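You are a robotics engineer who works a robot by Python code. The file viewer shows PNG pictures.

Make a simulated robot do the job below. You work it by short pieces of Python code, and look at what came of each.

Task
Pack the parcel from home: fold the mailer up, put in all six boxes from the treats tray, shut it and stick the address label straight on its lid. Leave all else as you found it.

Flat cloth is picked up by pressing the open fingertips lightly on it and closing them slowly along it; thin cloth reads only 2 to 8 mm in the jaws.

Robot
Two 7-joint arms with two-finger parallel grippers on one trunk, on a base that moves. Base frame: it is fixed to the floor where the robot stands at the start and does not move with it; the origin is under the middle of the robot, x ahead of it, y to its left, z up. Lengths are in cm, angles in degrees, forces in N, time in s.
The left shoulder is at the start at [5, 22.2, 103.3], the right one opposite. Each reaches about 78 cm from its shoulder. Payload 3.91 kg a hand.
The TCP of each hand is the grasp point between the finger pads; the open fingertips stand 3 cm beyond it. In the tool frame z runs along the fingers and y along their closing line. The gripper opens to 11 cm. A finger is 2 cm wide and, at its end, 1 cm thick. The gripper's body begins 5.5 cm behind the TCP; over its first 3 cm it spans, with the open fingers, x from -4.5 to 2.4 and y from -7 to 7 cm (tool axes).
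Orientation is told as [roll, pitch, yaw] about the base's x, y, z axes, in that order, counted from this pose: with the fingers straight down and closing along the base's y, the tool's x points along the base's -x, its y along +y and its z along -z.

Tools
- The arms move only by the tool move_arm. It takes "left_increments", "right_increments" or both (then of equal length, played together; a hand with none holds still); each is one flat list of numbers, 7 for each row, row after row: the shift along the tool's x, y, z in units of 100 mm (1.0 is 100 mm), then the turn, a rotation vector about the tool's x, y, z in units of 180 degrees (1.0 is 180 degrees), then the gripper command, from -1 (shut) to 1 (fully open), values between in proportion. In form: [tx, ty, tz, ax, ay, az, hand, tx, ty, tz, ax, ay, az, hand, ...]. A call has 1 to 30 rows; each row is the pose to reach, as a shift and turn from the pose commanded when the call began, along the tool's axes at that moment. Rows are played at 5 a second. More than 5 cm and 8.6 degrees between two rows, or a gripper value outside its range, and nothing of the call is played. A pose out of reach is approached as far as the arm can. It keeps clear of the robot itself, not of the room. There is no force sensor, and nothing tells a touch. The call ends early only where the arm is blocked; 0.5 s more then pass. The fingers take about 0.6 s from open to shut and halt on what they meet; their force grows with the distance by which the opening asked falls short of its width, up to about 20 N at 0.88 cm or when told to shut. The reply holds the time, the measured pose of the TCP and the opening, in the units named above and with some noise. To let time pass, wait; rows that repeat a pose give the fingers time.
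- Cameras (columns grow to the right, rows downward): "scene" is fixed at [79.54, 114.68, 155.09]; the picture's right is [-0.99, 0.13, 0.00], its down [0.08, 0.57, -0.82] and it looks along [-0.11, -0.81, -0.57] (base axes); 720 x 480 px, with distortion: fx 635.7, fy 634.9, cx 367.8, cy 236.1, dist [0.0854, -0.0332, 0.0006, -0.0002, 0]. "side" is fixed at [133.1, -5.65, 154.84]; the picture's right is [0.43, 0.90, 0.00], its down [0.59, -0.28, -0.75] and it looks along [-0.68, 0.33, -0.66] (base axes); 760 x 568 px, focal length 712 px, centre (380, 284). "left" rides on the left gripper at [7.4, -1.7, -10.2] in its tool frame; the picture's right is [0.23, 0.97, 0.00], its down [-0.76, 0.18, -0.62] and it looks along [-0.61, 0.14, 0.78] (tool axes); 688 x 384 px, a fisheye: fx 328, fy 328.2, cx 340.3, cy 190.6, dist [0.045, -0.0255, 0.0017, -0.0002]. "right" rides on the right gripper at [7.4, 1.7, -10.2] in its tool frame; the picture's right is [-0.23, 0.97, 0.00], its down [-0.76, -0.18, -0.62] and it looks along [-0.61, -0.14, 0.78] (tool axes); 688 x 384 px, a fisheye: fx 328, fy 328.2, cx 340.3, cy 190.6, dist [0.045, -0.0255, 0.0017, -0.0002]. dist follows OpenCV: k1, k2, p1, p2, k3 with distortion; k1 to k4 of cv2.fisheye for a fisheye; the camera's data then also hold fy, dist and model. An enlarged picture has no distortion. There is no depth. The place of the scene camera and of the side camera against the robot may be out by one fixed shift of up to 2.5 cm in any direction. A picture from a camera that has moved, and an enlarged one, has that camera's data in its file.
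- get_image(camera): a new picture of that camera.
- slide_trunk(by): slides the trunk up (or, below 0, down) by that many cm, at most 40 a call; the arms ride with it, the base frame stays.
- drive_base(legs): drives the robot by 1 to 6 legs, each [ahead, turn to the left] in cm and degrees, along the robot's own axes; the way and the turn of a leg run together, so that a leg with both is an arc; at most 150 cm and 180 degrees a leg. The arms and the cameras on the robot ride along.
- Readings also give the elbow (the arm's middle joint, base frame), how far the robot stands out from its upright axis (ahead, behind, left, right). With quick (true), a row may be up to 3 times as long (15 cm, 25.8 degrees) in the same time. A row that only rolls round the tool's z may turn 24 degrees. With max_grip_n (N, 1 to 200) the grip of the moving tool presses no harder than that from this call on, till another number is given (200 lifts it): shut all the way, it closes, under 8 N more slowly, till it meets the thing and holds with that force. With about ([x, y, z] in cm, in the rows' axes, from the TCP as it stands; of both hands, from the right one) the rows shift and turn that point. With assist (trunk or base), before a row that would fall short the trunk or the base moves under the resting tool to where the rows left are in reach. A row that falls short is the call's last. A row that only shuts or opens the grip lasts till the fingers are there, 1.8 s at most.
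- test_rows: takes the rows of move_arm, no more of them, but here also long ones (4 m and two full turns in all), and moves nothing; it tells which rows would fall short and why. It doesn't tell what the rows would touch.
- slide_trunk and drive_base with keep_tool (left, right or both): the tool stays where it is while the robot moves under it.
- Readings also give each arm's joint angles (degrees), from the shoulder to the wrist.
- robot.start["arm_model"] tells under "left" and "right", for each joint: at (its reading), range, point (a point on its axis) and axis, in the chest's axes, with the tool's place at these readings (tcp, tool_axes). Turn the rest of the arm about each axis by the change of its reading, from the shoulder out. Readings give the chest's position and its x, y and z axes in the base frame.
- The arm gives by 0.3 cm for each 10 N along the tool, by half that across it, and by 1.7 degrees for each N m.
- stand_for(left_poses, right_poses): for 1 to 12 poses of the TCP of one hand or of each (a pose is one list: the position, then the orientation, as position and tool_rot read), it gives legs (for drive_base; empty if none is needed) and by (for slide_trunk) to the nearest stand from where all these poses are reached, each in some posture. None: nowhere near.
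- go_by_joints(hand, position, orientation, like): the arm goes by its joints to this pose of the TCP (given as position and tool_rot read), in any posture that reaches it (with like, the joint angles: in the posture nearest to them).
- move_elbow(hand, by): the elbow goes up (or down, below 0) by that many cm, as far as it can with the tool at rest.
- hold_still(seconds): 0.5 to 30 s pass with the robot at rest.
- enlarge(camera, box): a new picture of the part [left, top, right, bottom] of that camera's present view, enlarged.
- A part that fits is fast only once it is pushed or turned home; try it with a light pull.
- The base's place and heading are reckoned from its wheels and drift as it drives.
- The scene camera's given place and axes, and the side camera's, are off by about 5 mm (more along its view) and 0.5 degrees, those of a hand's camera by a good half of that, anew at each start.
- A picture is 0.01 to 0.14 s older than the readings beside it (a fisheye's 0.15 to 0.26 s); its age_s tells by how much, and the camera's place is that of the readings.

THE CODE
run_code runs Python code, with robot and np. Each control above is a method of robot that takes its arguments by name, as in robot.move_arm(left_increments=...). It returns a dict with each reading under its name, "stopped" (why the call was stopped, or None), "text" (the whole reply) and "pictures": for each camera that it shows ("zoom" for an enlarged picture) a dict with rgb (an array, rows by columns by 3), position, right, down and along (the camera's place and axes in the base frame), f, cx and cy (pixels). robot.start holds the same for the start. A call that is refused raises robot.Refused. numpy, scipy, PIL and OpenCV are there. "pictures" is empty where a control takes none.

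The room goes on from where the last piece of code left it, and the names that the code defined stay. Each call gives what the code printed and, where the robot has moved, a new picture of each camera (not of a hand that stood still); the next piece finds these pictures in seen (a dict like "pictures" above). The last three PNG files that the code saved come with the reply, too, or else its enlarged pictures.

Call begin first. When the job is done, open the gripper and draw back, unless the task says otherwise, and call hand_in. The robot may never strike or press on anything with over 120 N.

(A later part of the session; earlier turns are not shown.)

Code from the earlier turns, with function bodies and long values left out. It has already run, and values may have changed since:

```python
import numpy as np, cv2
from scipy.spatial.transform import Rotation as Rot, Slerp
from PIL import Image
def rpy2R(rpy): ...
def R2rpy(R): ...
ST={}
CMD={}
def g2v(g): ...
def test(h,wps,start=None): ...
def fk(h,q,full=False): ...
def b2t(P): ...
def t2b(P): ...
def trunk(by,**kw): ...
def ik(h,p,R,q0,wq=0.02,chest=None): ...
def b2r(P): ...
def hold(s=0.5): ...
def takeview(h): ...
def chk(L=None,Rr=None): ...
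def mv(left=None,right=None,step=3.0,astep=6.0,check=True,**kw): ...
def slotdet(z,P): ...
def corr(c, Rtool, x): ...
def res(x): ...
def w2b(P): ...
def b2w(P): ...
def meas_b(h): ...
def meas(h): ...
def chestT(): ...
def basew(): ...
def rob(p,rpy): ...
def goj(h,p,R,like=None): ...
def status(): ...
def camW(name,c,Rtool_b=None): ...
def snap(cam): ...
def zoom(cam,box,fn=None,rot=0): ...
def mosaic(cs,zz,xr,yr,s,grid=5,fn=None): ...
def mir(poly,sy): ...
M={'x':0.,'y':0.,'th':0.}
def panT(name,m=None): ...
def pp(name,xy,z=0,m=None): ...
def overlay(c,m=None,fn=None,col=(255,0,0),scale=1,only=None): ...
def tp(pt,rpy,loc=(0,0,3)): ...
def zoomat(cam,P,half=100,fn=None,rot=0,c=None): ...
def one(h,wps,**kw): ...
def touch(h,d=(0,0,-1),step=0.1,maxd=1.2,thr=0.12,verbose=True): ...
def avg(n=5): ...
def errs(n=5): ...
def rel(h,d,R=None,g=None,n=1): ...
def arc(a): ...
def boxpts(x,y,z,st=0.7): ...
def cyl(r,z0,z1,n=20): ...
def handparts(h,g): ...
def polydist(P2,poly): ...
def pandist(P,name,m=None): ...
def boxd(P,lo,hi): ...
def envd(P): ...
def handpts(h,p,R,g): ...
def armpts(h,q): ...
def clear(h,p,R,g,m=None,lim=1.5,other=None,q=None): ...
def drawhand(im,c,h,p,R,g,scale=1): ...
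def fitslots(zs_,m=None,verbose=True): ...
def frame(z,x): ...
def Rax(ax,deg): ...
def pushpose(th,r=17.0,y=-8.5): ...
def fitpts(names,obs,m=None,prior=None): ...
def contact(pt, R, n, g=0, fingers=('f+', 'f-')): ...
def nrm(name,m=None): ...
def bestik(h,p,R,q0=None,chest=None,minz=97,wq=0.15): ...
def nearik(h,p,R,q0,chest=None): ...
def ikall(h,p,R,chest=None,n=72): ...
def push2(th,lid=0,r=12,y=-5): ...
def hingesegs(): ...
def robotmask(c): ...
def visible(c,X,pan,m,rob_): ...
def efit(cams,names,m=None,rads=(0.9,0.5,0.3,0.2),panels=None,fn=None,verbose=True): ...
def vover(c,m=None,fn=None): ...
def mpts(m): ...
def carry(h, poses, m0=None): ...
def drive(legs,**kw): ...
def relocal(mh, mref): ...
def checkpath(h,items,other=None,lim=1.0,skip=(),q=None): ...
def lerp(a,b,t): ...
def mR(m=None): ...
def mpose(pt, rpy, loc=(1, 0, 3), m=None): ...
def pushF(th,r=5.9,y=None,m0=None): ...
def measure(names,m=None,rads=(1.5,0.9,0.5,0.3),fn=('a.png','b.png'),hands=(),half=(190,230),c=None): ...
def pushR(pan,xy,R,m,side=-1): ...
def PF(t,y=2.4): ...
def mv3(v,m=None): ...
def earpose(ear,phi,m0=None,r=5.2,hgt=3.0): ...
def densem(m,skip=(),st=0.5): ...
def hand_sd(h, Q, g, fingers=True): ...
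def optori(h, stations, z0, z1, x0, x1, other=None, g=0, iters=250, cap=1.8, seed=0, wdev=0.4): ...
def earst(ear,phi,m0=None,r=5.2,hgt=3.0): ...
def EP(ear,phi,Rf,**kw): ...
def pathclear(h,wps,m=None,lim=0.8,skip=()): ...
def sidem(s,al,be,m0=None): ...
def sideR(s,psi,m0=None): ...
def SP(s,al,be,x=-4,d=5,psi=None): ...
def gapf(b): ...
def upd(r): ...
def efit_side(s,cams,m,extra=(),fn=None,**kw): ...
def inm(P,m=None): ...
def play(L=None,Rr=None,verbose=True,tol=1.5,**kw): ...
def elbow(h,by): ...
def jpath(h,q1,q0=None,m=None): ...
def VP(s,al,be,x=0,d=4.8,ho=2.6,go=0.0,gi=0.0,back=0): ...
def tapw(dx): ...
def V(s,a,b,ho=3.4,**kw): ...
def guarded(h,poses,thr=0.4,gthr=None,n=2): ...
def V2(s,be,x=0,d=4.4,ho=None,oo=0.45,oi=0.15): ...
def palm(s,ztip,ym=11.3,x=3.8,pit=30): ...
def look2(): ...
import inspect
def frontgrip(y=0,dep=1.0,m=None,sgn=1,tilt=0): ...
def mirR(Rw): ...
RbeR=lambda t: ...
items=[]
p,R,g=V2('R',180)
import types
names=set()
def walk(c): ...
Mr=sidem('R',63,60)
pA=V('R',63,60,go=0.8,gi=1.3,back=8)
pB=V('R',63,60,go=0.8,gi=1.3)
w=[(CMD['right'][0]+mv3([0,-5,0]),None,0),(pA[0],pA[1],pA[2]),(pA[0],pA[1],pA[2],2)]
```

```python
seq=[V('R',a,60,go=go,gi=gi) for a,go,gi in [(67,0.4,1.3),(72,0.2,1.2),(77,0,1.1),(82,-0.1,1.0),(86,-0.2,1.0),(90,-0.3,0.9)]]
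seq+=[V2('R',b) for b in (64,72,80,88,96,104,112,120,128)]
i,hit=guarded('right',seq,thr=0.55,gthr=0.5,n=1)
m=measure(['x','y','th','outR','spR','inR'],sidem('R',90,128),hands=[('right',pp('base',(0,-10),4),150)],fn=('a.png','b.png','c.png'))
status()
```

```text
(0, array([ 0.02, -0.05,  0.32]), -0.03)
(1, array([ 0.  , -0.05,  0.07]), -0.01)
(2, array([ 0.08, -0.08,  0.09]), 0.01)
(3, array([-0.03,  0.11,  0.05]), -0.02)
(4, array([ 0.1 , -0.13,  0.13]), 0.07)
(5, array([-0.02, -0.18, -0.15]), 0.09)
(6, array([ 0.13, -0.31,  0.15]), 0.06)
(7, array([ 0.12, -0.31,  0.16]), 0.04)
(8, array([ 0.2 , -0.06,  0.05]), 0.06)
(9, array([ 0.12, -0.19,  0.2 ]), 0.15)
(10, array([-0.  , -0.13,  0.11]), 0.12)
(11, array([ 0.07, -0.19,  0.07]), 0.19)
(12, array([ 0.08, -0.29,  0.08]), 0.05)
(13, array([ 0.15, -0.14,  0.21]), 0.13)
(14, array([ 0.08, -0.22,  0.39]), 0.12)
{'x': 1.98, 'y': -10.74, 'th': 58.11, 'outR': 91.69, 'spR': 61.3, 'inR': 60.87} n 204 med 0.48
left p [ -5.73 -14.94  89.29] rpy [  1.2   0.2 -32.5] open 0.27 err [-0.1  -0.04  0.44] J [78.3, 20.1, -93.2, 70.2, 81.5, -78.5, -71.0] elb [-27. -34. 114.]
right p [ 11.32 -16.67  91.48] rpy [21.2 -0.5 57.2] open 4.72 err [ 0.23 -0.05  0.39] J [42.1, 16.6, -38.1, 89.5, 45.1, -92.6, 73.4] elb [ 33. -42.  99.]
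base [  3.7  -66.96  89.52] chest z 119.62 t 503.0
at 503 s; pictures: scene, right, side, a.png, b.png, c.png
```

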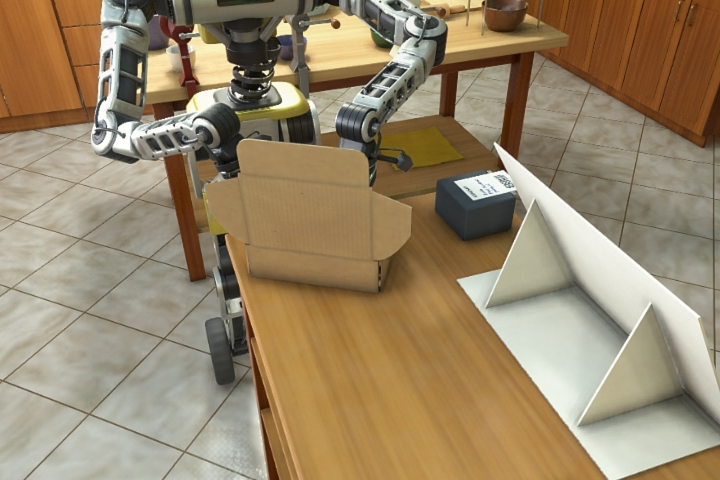

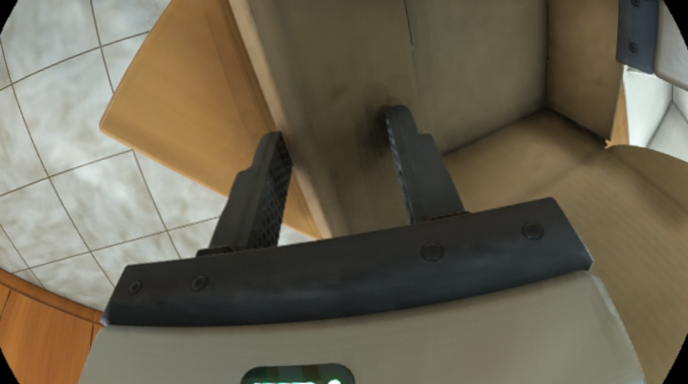

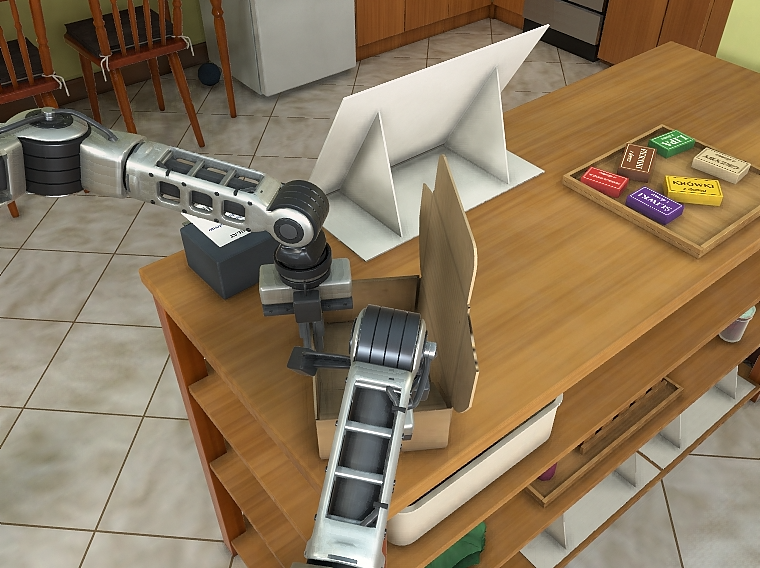

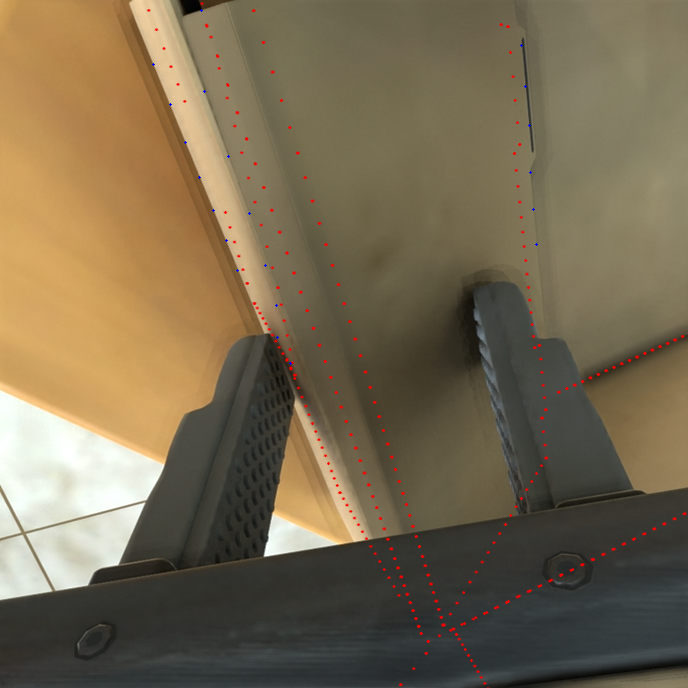

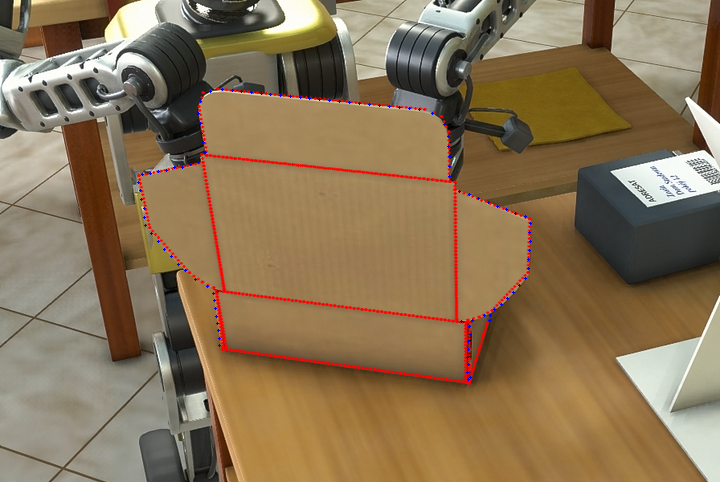

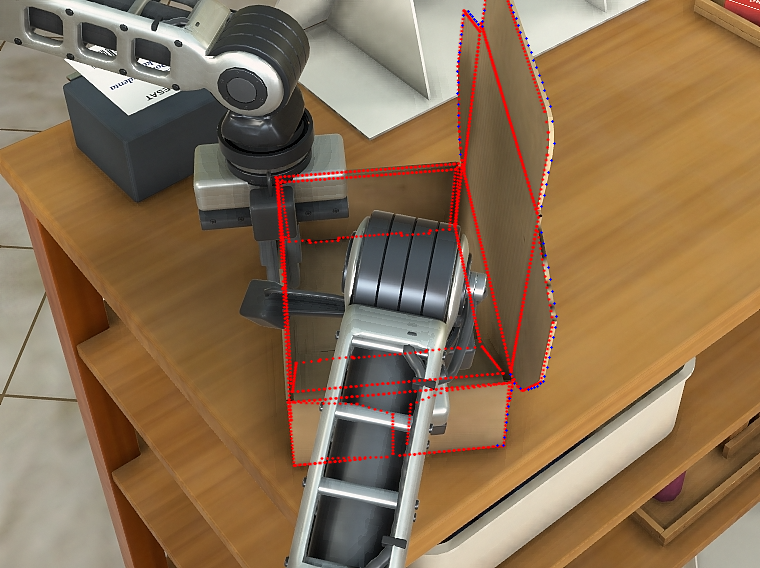

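```python
seq=[V2('R',b,oo=0.4) for b in (135,142,149,155,161,166,170,174)]
i,hit=guarded('right',seq,thr=0.6,gthr=0.6,n=2)
def look3():
    print(CMD['right'][2],ST['right_opening'],inm(meas('right')[0]+meas('right')[1]@[0,0,3]),(meas('right')[0]-CMD['right'][0])@mR(),(meas('left')[0]-CMD['left'][0])@mR())
    return np.hstack([cv2.resize(zoomat('right',pp('base',(-4,-10.5),1),90)['rgb'],(600,600)),cv2.resize(zoomat('side',pp('base',(0,-11),4),90)['rgb'],(800,600))])
Image.fromarray(look3()).save('a.png')
status()
```

```text
guard at 3
(0, array([ 0.09, -0.21,  0.39]), 0.15)
(1, array([ 0.03, -0.11,  0.51]), 0.2)
(2, array([ 0.11, -0.21,  0.55]), 0.07)
(3, array([ 0.18, -0.03,  0.58]), 0.17)
2.906513628867498 3.08 [  0.19 -10.29   3.62] [ 0.18 -0.03  0.58] [-0.1   0.05  0.44]
left p [ -5.73 -14.95  89.29] rpy [  1.2   0.2 -32.5] open 0.27 err [-0.1  -0.05  0.44] J [78.3, 20.1, -93.2, 70.2, 81.5, -78.4, -71.0] elb [-27. -34. 114.]
right p [ 11.36 -16.58  90.88] rpy [ 9.9 -0.2 57.4] open 3.08 err [0.12 0.14 0.58] J [47.6, 12.9, -42.6, 82.0, 43.2, -100.7, 74.6] elb [ 31. -40. 101.]
base [  3.7  -66.96  89.52] chest z 119.64 t 505.9
at 506 s; pictures: scene, right, side, a.png
```

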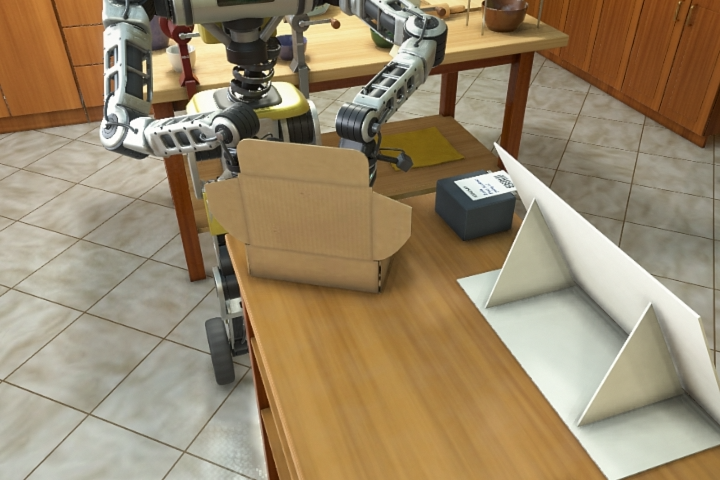

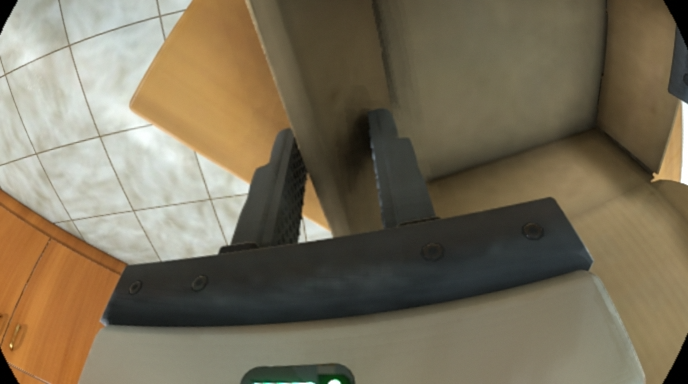

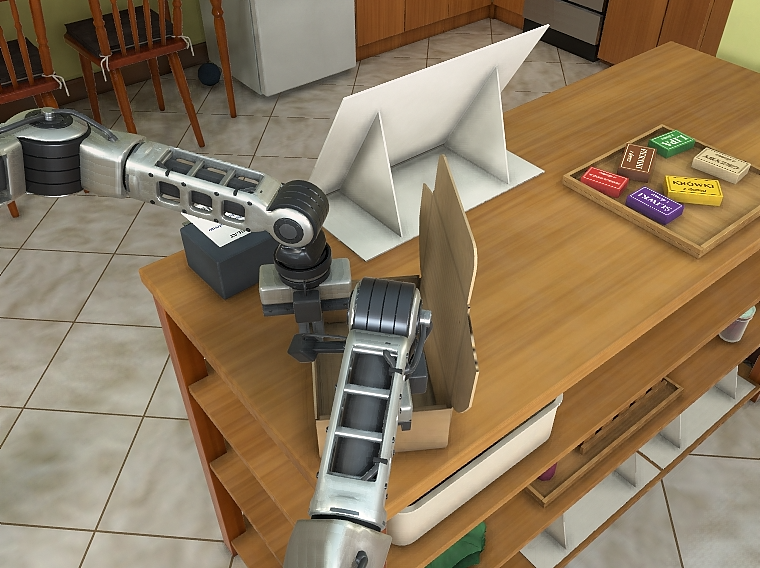

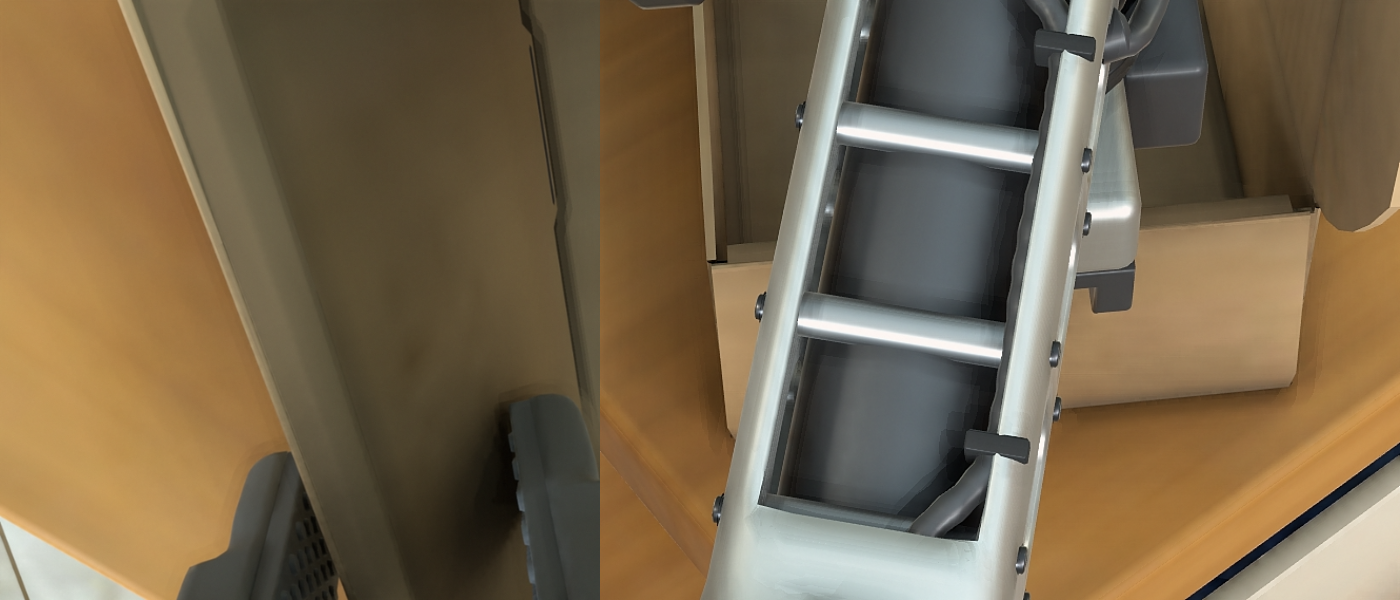

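```python
def up(w,dz): return (w[0]+np.array([0,0,dz]),)+tuple(w[1:])
seq=[up(V2('R',b,oo=0.35),0.35) for b in (161,166,171,175)]
i,hit=guarded('right',seq,thr=0.75,gthr=0.7,n=2)
Image.fromarray(look3()).save('a.png')
status()
```

```text
(0, array([ 0.21, -0.09,  0.17]), 0.19)
(1, array([ 0.22, -0.04,  0.31]), 0.15)
(2, array([0.22, 0.03, 0.37]), 0.29)
(3, array([0.2 , 0.14, 0.43]), 0.61)
1.4834955485850467 2.09 [  0.23 -10.81   3.42] [0.2  0.14 0.43] [-0.1   0.05  0.44]
left p [ -5.73 -14.95  89.29] rpy [  1.1   0.2 -32.6] open 0.27 err [-0.1  -0.05  0.44] J [78.3, 20.2, -93.2, 70.4, 81.4, -78.5, -70.9] elb [-27. -34. 114.]
right p [ 11.55 -16.67  90.71] rpy [ 4.  -0.5 57.4] open 2.09 err [-0.    0.24  0.43] J [50.2, 10.9, -44.9, 78.1, 42.2, -104.7, 74.8] elb [ 30. -39. 102.]
base [  3.7  -66.96  89.52] chest z 119.64 t 508.6
at 509 s; pictures: scene, right, side, a.png
```

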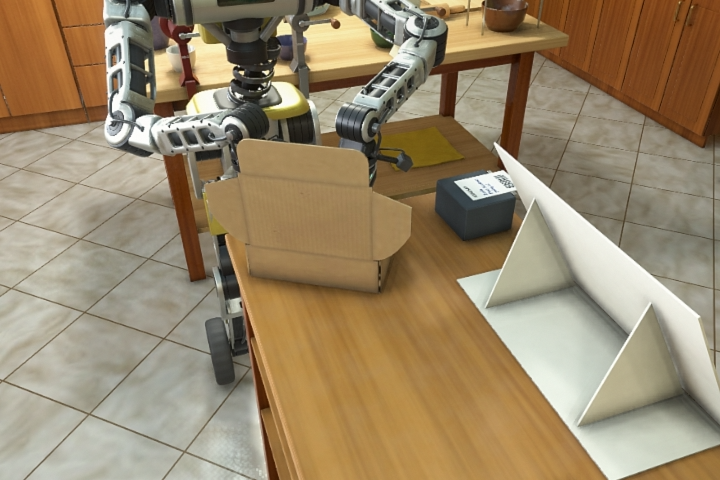

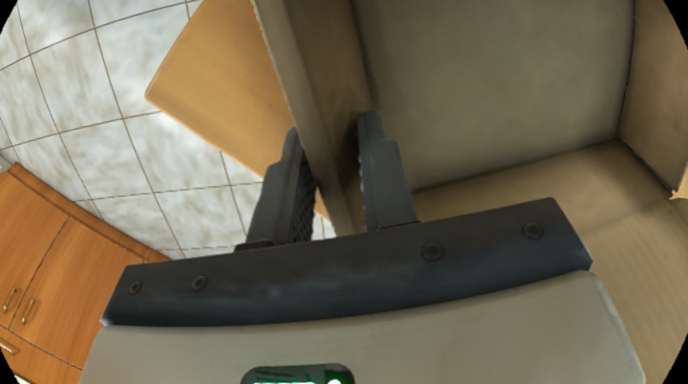

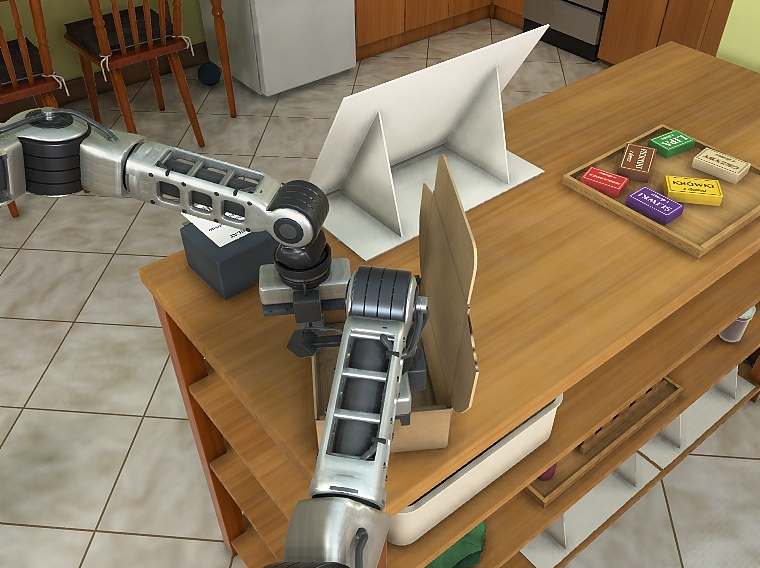

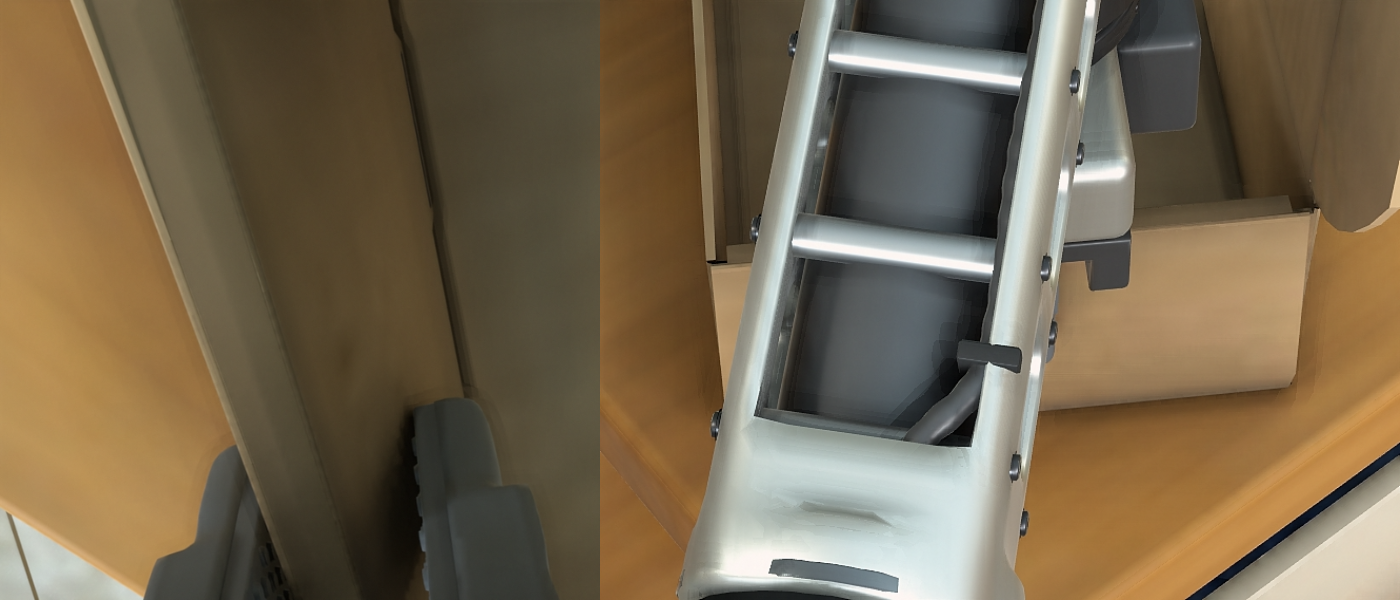

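```python
m=measure(['x','y','th','back','lid'],sidem('R',90,168),fn=None)
M.update(x=m['x'],y=m['y'],th=m['th'],back=m['back'],lid=m['lid']); M.update(sidem('R',90,168))
print(inm(meas('right')[0]+meas('right')[1]@[0,0,3]))
items=[((z,g),)+palm('R',z,ym=ym)+(g,M) for z,g,ym in[(3.2,2.7,10.7),(2.3,2.7,10.7),(1.0,1.6,11.15)]]
checkpath('right',items,other=(*meas('left'),0.3),lim=1.2)
p,R=palm('R',3.4,ym=10.7,x=0.2,pit=0)
one('right',[(p,R,2.7,3)],check=False)
one('right',[palm('R',2.3,ym=10.7)+(2.7,)],step=1.0,astep=5)
Image.fromarray(look3()).save('a.png')
one('right',[palm('R',2.3,ym=10.95)+(2.1,2),palm('R',2.3,ym=11.15)+(1.6,3)],check=False)
Image.fromarray(look3()).save('b.png')
status()
```

```text
{'x': 1.92, 'y': -10.72, 'th': 57.98, 'back': 87.81, 'lid': -1.36} n 183 med 0.3
[  0.09 -11.12   3.42]
(3.2, 2.7) [ 12.2 -14.4  90.1] [  51.   12.  -60.   84.   18. -100.   83.] mg 15 elb [ 30. -39. 102.] ['f+-inR 0.5', 'f--beR 0.1', 'f--outR 0.0', 'f--spR 0.2', 'f--inR 0.9']
(2.3, 2.7) [ 12.2 -14.4  89.2] [ 50.  11. -60.  83.  17. -99.  83.] mg 16 elb [ 30. -40. 101.] ['f+-inR 0.3', 'f--beR 0.1', 'f--outR 0.0', 'f--spR 0.2', 'f--inR 0.9', 'body-spR 1.1']
(1.0, 1.6) [ 12.6 -14.7  87.9] [ 48.  12. -60.  83.  17. -97.  83.] mg 18 elb [ 30. -40. 101.] ['f+-base 0.5', 'f+-spR 0.8', 'f+-inR 0.0', 'f+-table 0.8', 'f--base 0.5', 'f--feR 0.6', 'f--beR 0.0', 'f--outR 0.0', 'f--spR 0.1', 'f--inR 0.8', 'f--table 0.8', 'body-feR 0.7', 'body-outR 0.2', 'body-spR 0.0', 'body-inR 0.1', 'cam-front 0.9', 'cam-spR 0.9']
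2.7 2.79 [  3.77 -10.54   2.69] [-0.04  0.13  0.39] [-0.17  0.07  0.39]
1.6 2.4 [  3.71 -10.86   2.54] [-0.1   0.24  0.23] [-0.18  0.05  0.39]
left p [ -5.78 -15.02  89.24] rpy [  1.6   0.2 -32.4] open 0.33 err [-0.14 -0.13  0.39] J [78.2, 20.2, -93.2, 70.5, 81.3, -78.1, -70.5] elb [-27. -34. 114.]
right p [ 12.34 -14.64  89.43] rpy [  1.4 -30.3  57.3] open 2.4 err [-0.25  0.04  0.23] J [49.5, 12.4, -60.0, 85.1, 17.5, -98.6, 83.8] elb [ 31. -40. 102.]
base [  3.7  -66.96  89.52] chest z 119.74 t 512.7
at 513 s; pictures: scene, right, side, a.png, b.png
```

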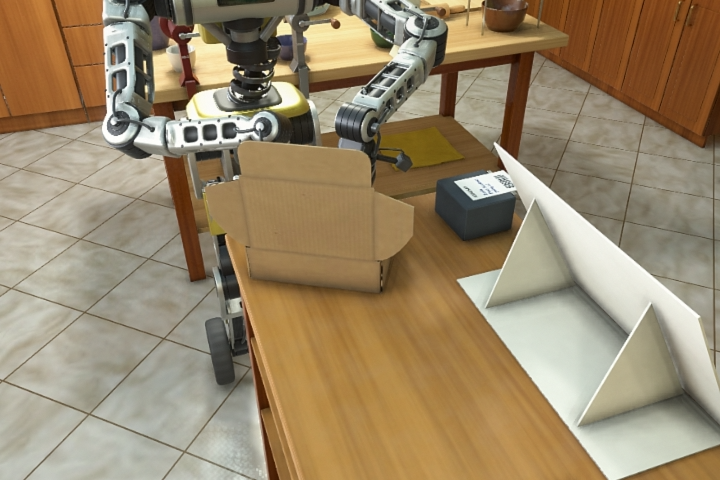

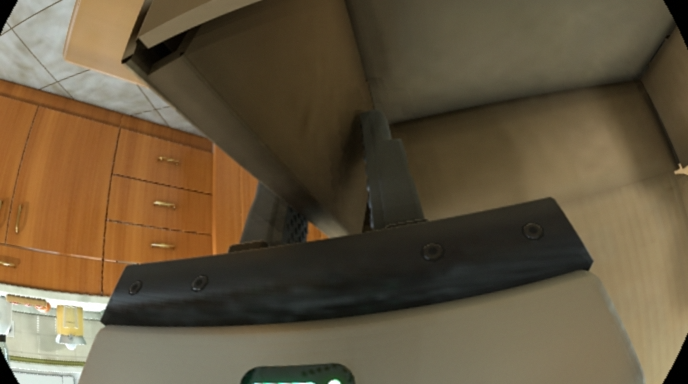

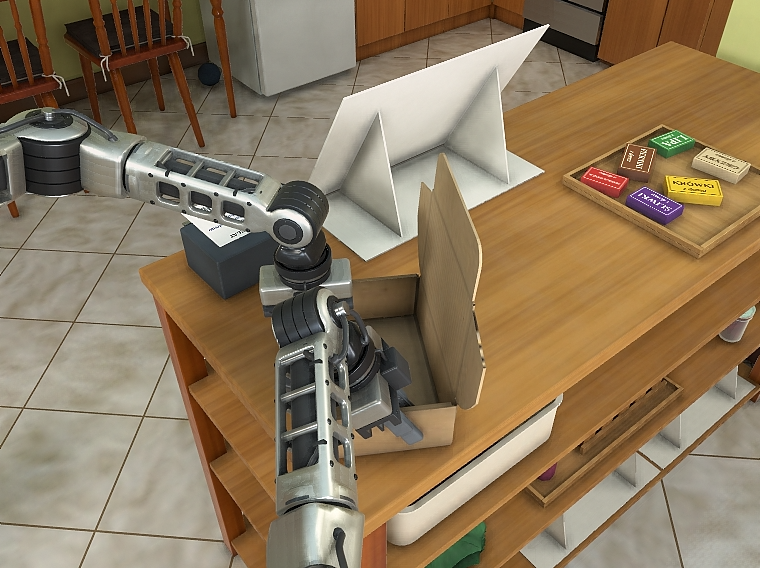

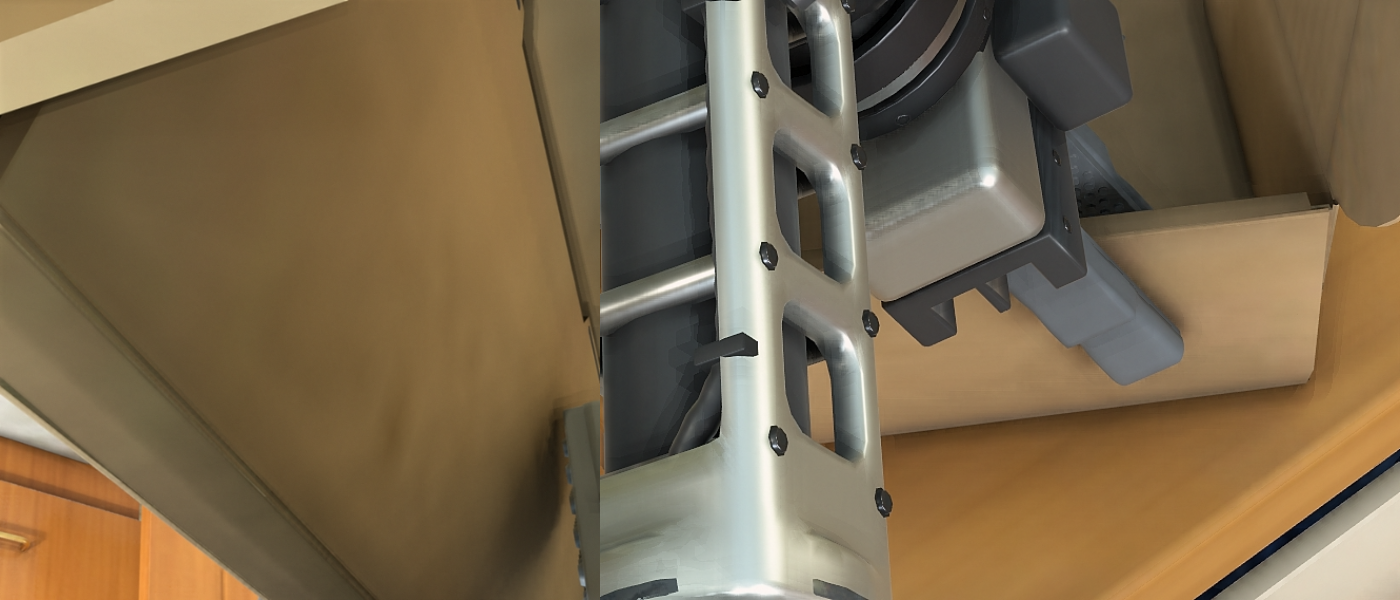

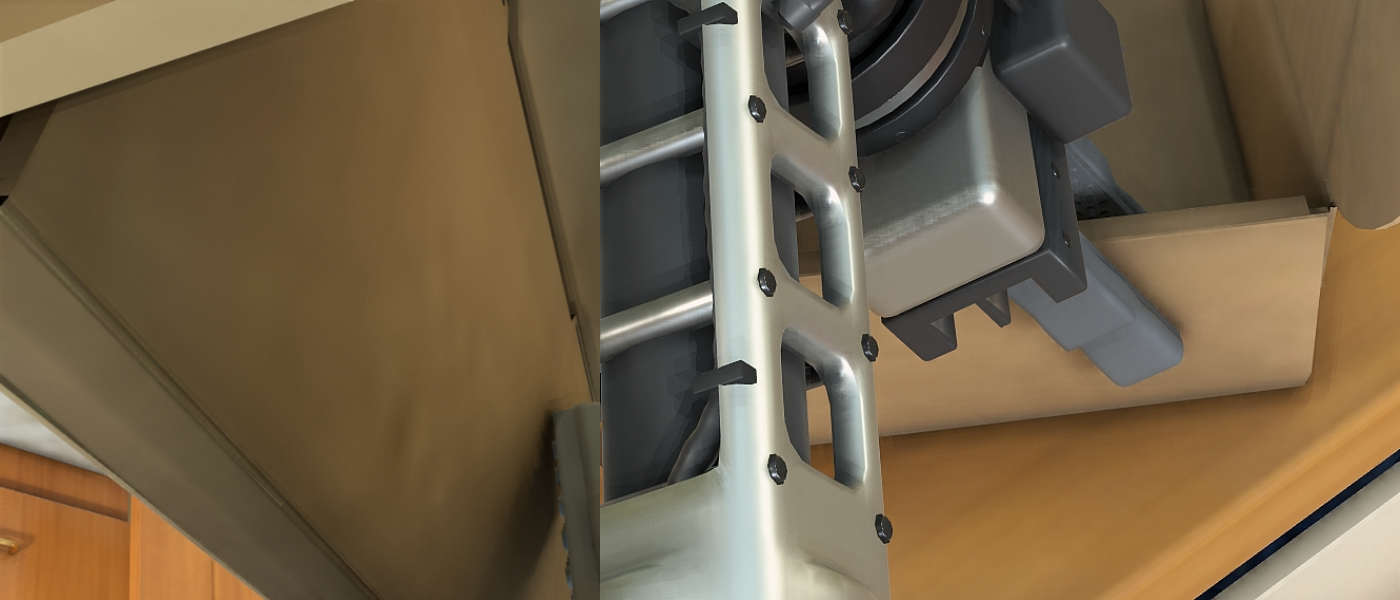

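```python
def palm2(ztip,g,roll,yo=11.9,x=3.8,pit=30):
    # outer pad's tip at mailer Y=-yo, hand rolled about mailer X
    _,R=palm('R',ztip,pit=pit); R=mR()@Rot.from_euler('x',roll,degrees=True).as_matrix()@mR().T@R
    Po=pp('base',(x,-yo),ztip); u=R[:,1]*np.sign(R[:,1]@mv3([0,1,0]))
    return Po+u*g/2-3*R[:,2],R
for roll,gact,gc in [(3,2.3,1.3),(6,2.1,1.0),(9,1.9,0.8)]:
    one('right',[palm2(2.4,gact,roll)+(gc,3)],check=False,max_grip_n=200)
    print(roll,ST['right_opening'],inm(meas('right')[0]+meas('right')[1]@[0,0,3]),(meas('right')[0]-CMD['right'][0])@mR())
Image.fromarray(look3()).save('b.png')
```

```text
3 2.08 [  3.75 -10.95   2.67] [-0.07 -0.2   0.21]
6 1.71 [  3.85 -11.07   2.78] [ 0.04 -0.18  0.27]
9 1.68 [  3.81 -11.07   2.64] [ 0.01 -0.07  0.1 ]
0.8 1.68 [  3.81 -11.07   2.64] [ 0.01 -0.07  0.1 ] [-0.19  0.1   0.39]
at 516 s; pictures: scene, right, side, b.png
```

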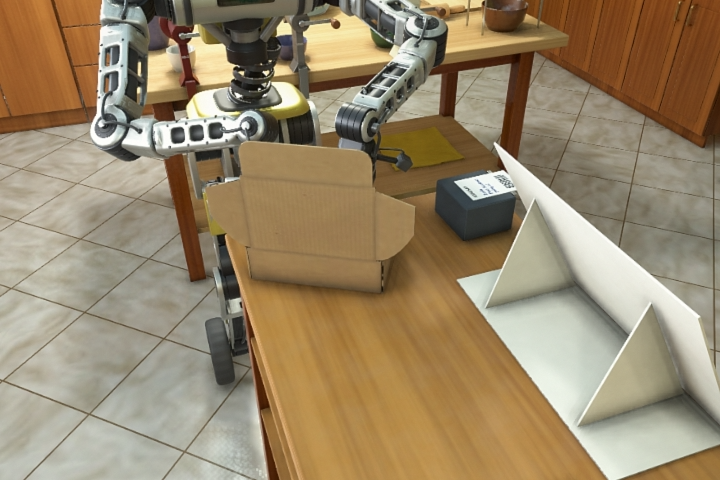

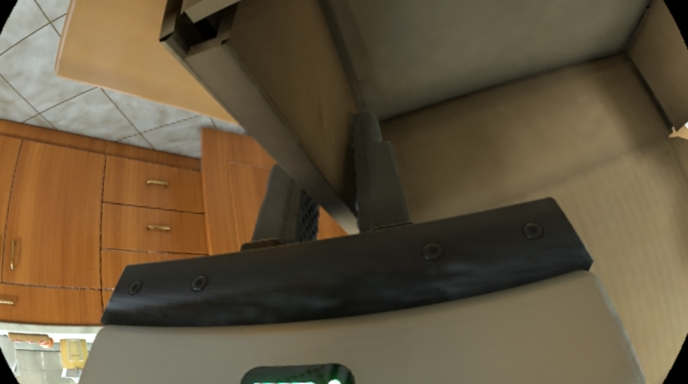

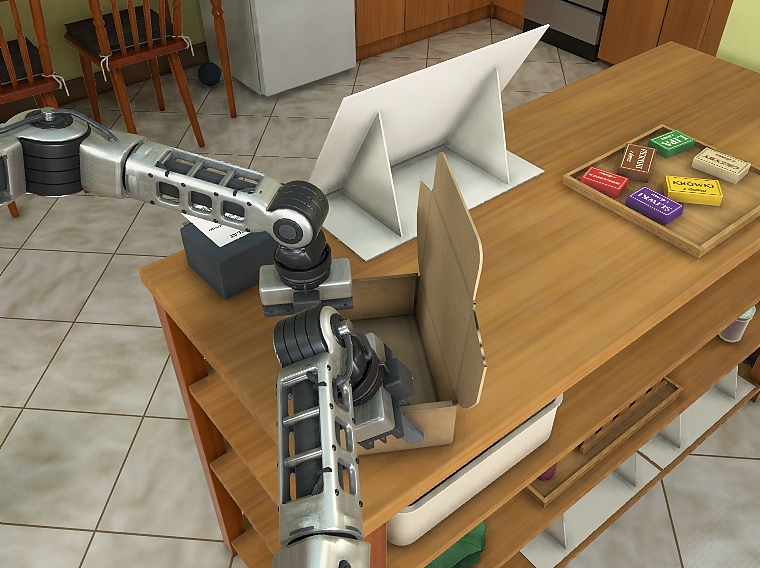

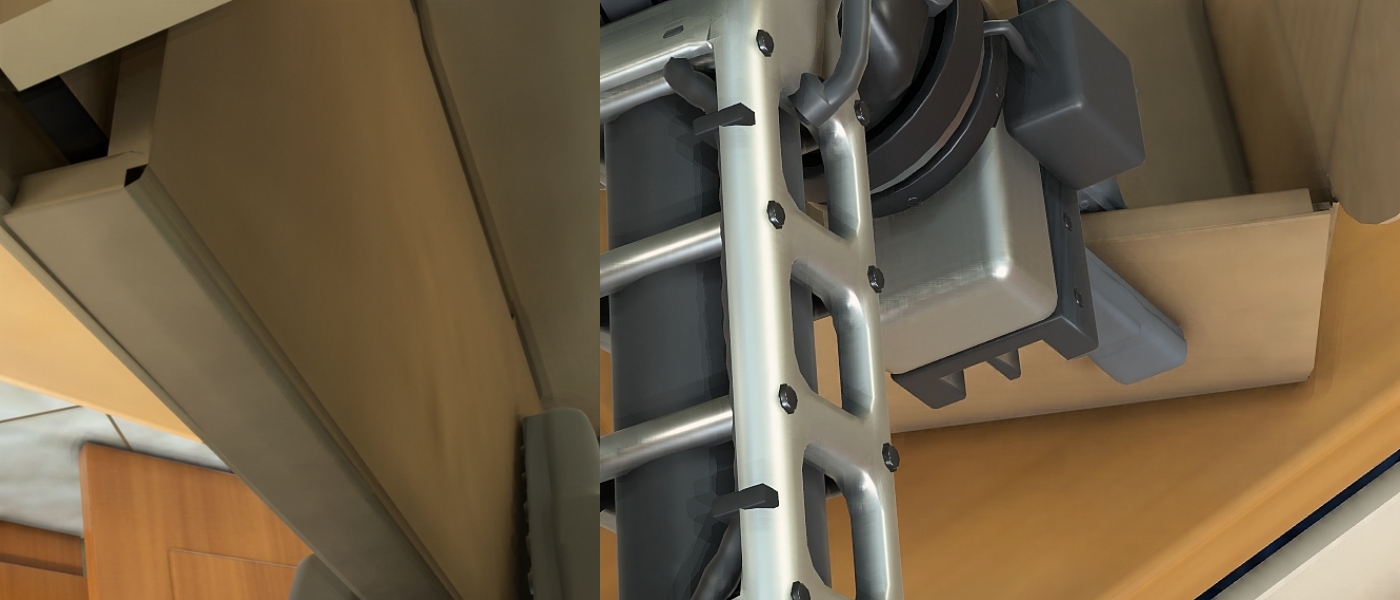

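```python
def rep(tag): print(tag,'open',ST['right_opening'],'tip',inm(meas('right')[0]+meas('right')[1]@[0,0,3]),'err',(meas('right')[0]-CMD['right'][0])@mR())
one('right',[palm2(2.4,1.9,9)+(2.0,2)],check=False); rep('loose')
one('right',[palm2(2.0,1.9,0)+(2.0,3)],check=False); rep('straight')
for roll,gact,gc in [(0,1.6,0.9),(2,1.3,0.4),(3,1.1,0.0)]:
    one('right',[palm2(2.0,gact,roll)+(gc,3)],check=False); rep((roll,gc))
Image.fromarray(look3()).save('b.png')
```

```text
loose open 2.09 tip [  3.91 -11.09   2.6 ] err [ 0.1  -0.11  0.05]
straight open 2.11 tip [  3.94 -10.96   2.31] err [ 0.13 -0.02  0.31]
(0, 0.9) open 1.77 tip [  3.8  -10.99   2.32] err [-0.01  0.06  0.31]
(2, 0.4) open 1.46 tip [  3.92 -11.16   2.38] err [0.1  0.07 0.34]
(3, 0.0) open 1.26 tip [  3.9  -11.35   2.35] err [ 0.07 -0.03  0.31]
0.0 1.26 [  3.9  -11.35   2.35] [ 0.07 -0.03  0.31] [-0.2   0.11  0.39]
at 521 s; pictures: scene, right, side, b.png
```

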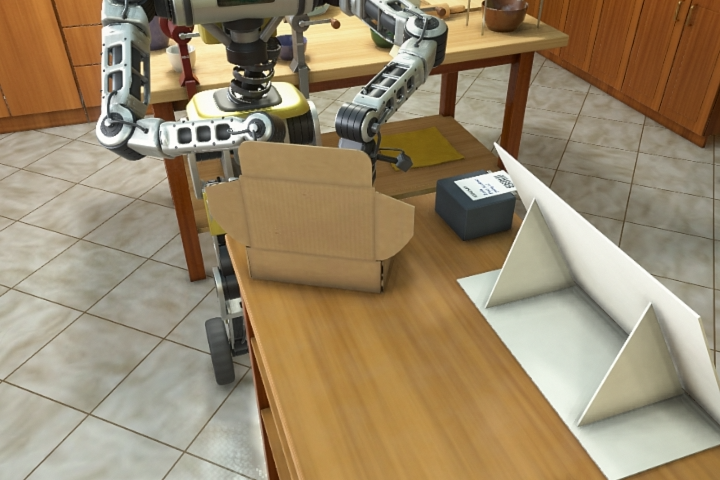

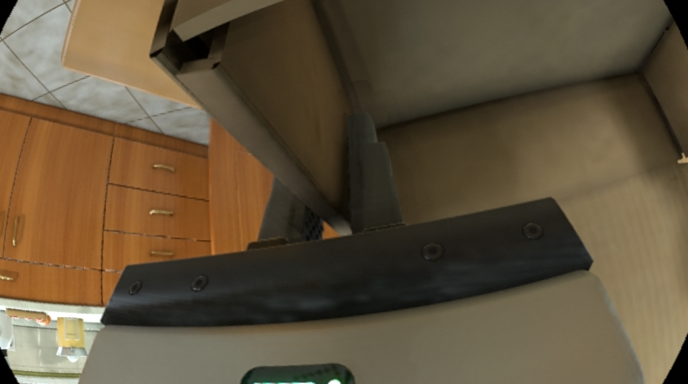

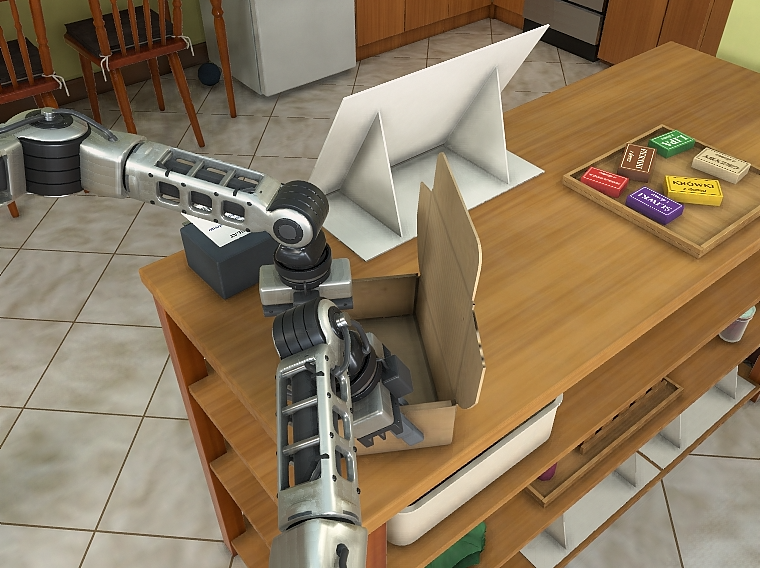

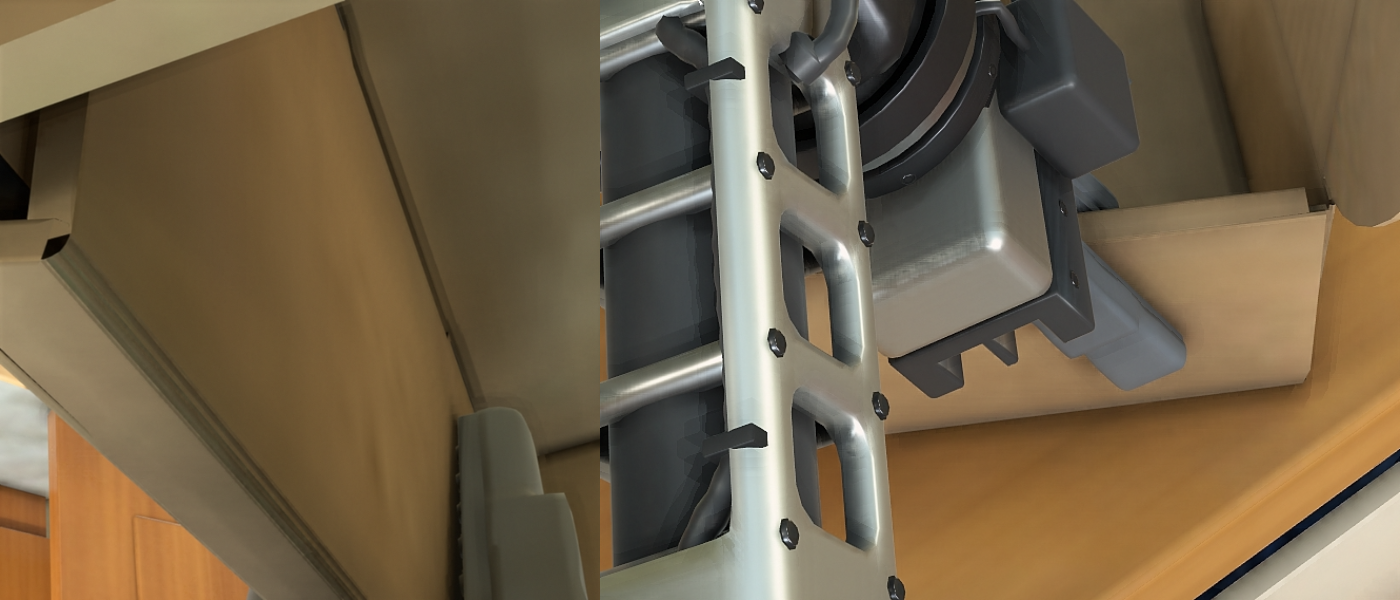

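```python
one('right',[palm2(2.3,1.5,2)+(1.7,2)],check=False); rep('loose')
one('right',[palm2(1.9,1.6,0,yo=12.0)+(1.7,2)],check=False); rep('straight')
for zt in (1.5,1.2,1.0,0.8,0.6,0.4):
    one('right',[palm2(zt,1.6,0,yo=12.0)+(1.7,2)],check=False); rep(zt)
Image.fromarray(look3()).save('b.png')
```

```text
loose open 1.73 tip [  3.85 -11.26   2.59] err [ 0.05 -0.11  0.27]
straight open 1.73 tip [  3.91 -11.19   1.99] err [ 0.09 -0.02  0.08]
1.5 open 1.73 tip [  3.78 -11.24   1.66] err [-0.04 -0.07  0.15]
1.2 open 1.73 tip [  3.86 -11.29   1.34] err [ 0.04 -0.12  0.13]
1.0 open 1.76 tip [  3.82 -11.16   1.3 ] err [0.   0.02 0.29]
0.8 open 1.76 tip [  3.81 -11.19   1.24] err [-0.01 -0.02  0.43]
0.6 open 1.76 tip [  3.77 -11.19   0.95] err [-0.04 -0.02  0.34]
0.4 open 1.76 tip [  3.71 -11.16   0.99] err [-0.08  0.01  0.59]
1.7 1.76 [  3.71 -11.16   0.99] [-0.08  0.01  0.59] [-0.21  0.11  0.39]
at 526 s; pictures: scene, right, side, b.png
```

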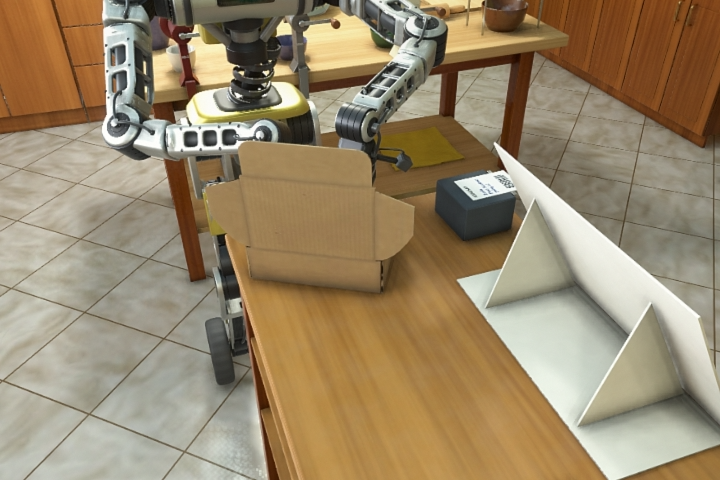

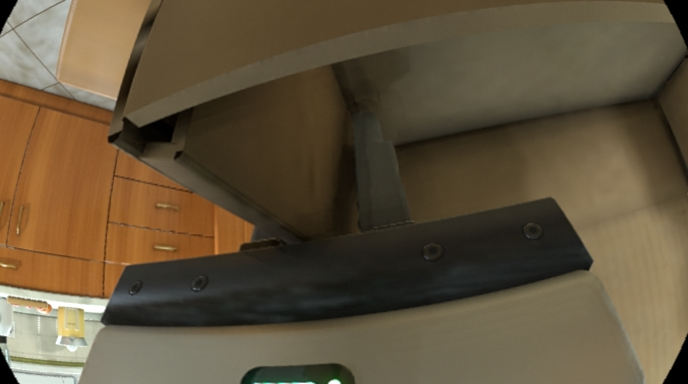

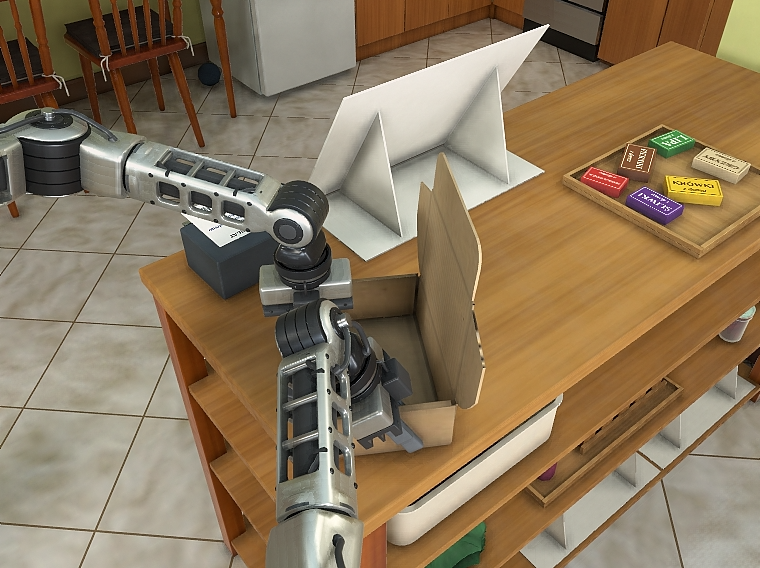

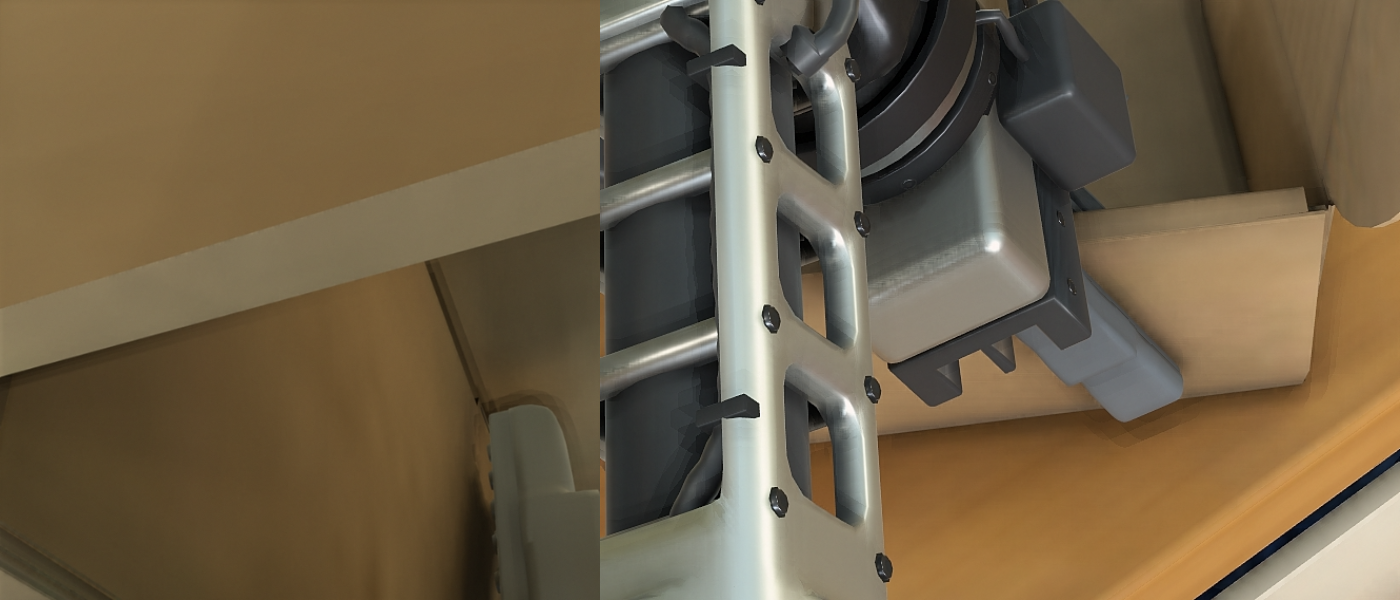

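```python
ims=[]
for gact,gc in [(1.4,1.1),(1.2,0.7),(1.1,0.35),(1.05,0.0)]:
    one('right',[palm2(0.3,gact,0,yo=11.95)+(gc,3)],check=False); rep(gc)
Image.fromarray(look3()).save('a.png')
for gc in (0.6,0.95,1.3):
    one('right',[palm2(0.25,1.1,0,yo=11.95)+(gc,3)],check=False); rep(gc)
Image.fromarray(look3()).save('b.png')
```

```text
1.1 open 1.56 tip [  3.69 -11.21   0.94] err [-0.09  0.02  0.65]
0.7 open 1.35 tip [  3.79 -11.31   0.87] err [0.01 0.01 0.58]
0.35 open 1.33 tip [  3.79 -11.34   0.87] err [0.01 0.03 0.58]
0.0 open 1.27 tip [  3.79 -11.38   0.87] err [0.01 0.03 0.58]
0.0 1.27 [  3.79 -11.38   0.87] [0.01 0.03 0.58] [-0.    0.01  0.31]
0.6 open 1.27 tip [  3.79 -11.38   0.87] err [0.01 0.   0.63]
0.95 open 1.27 tip [  3.79 -11.37   0.87] err [0.01 0.   0.63]
1.3 open 1.33 tip [  3.78 -11.36   0.85] err [0.01 0.01 0.61]
1.3 1.33 [  3.78 -11.36   0.85] [0.01 0.01 0.61] [-0.    0.01  0.31]
at 533 s; pictures: scene, right, side, a.png, b.png
```

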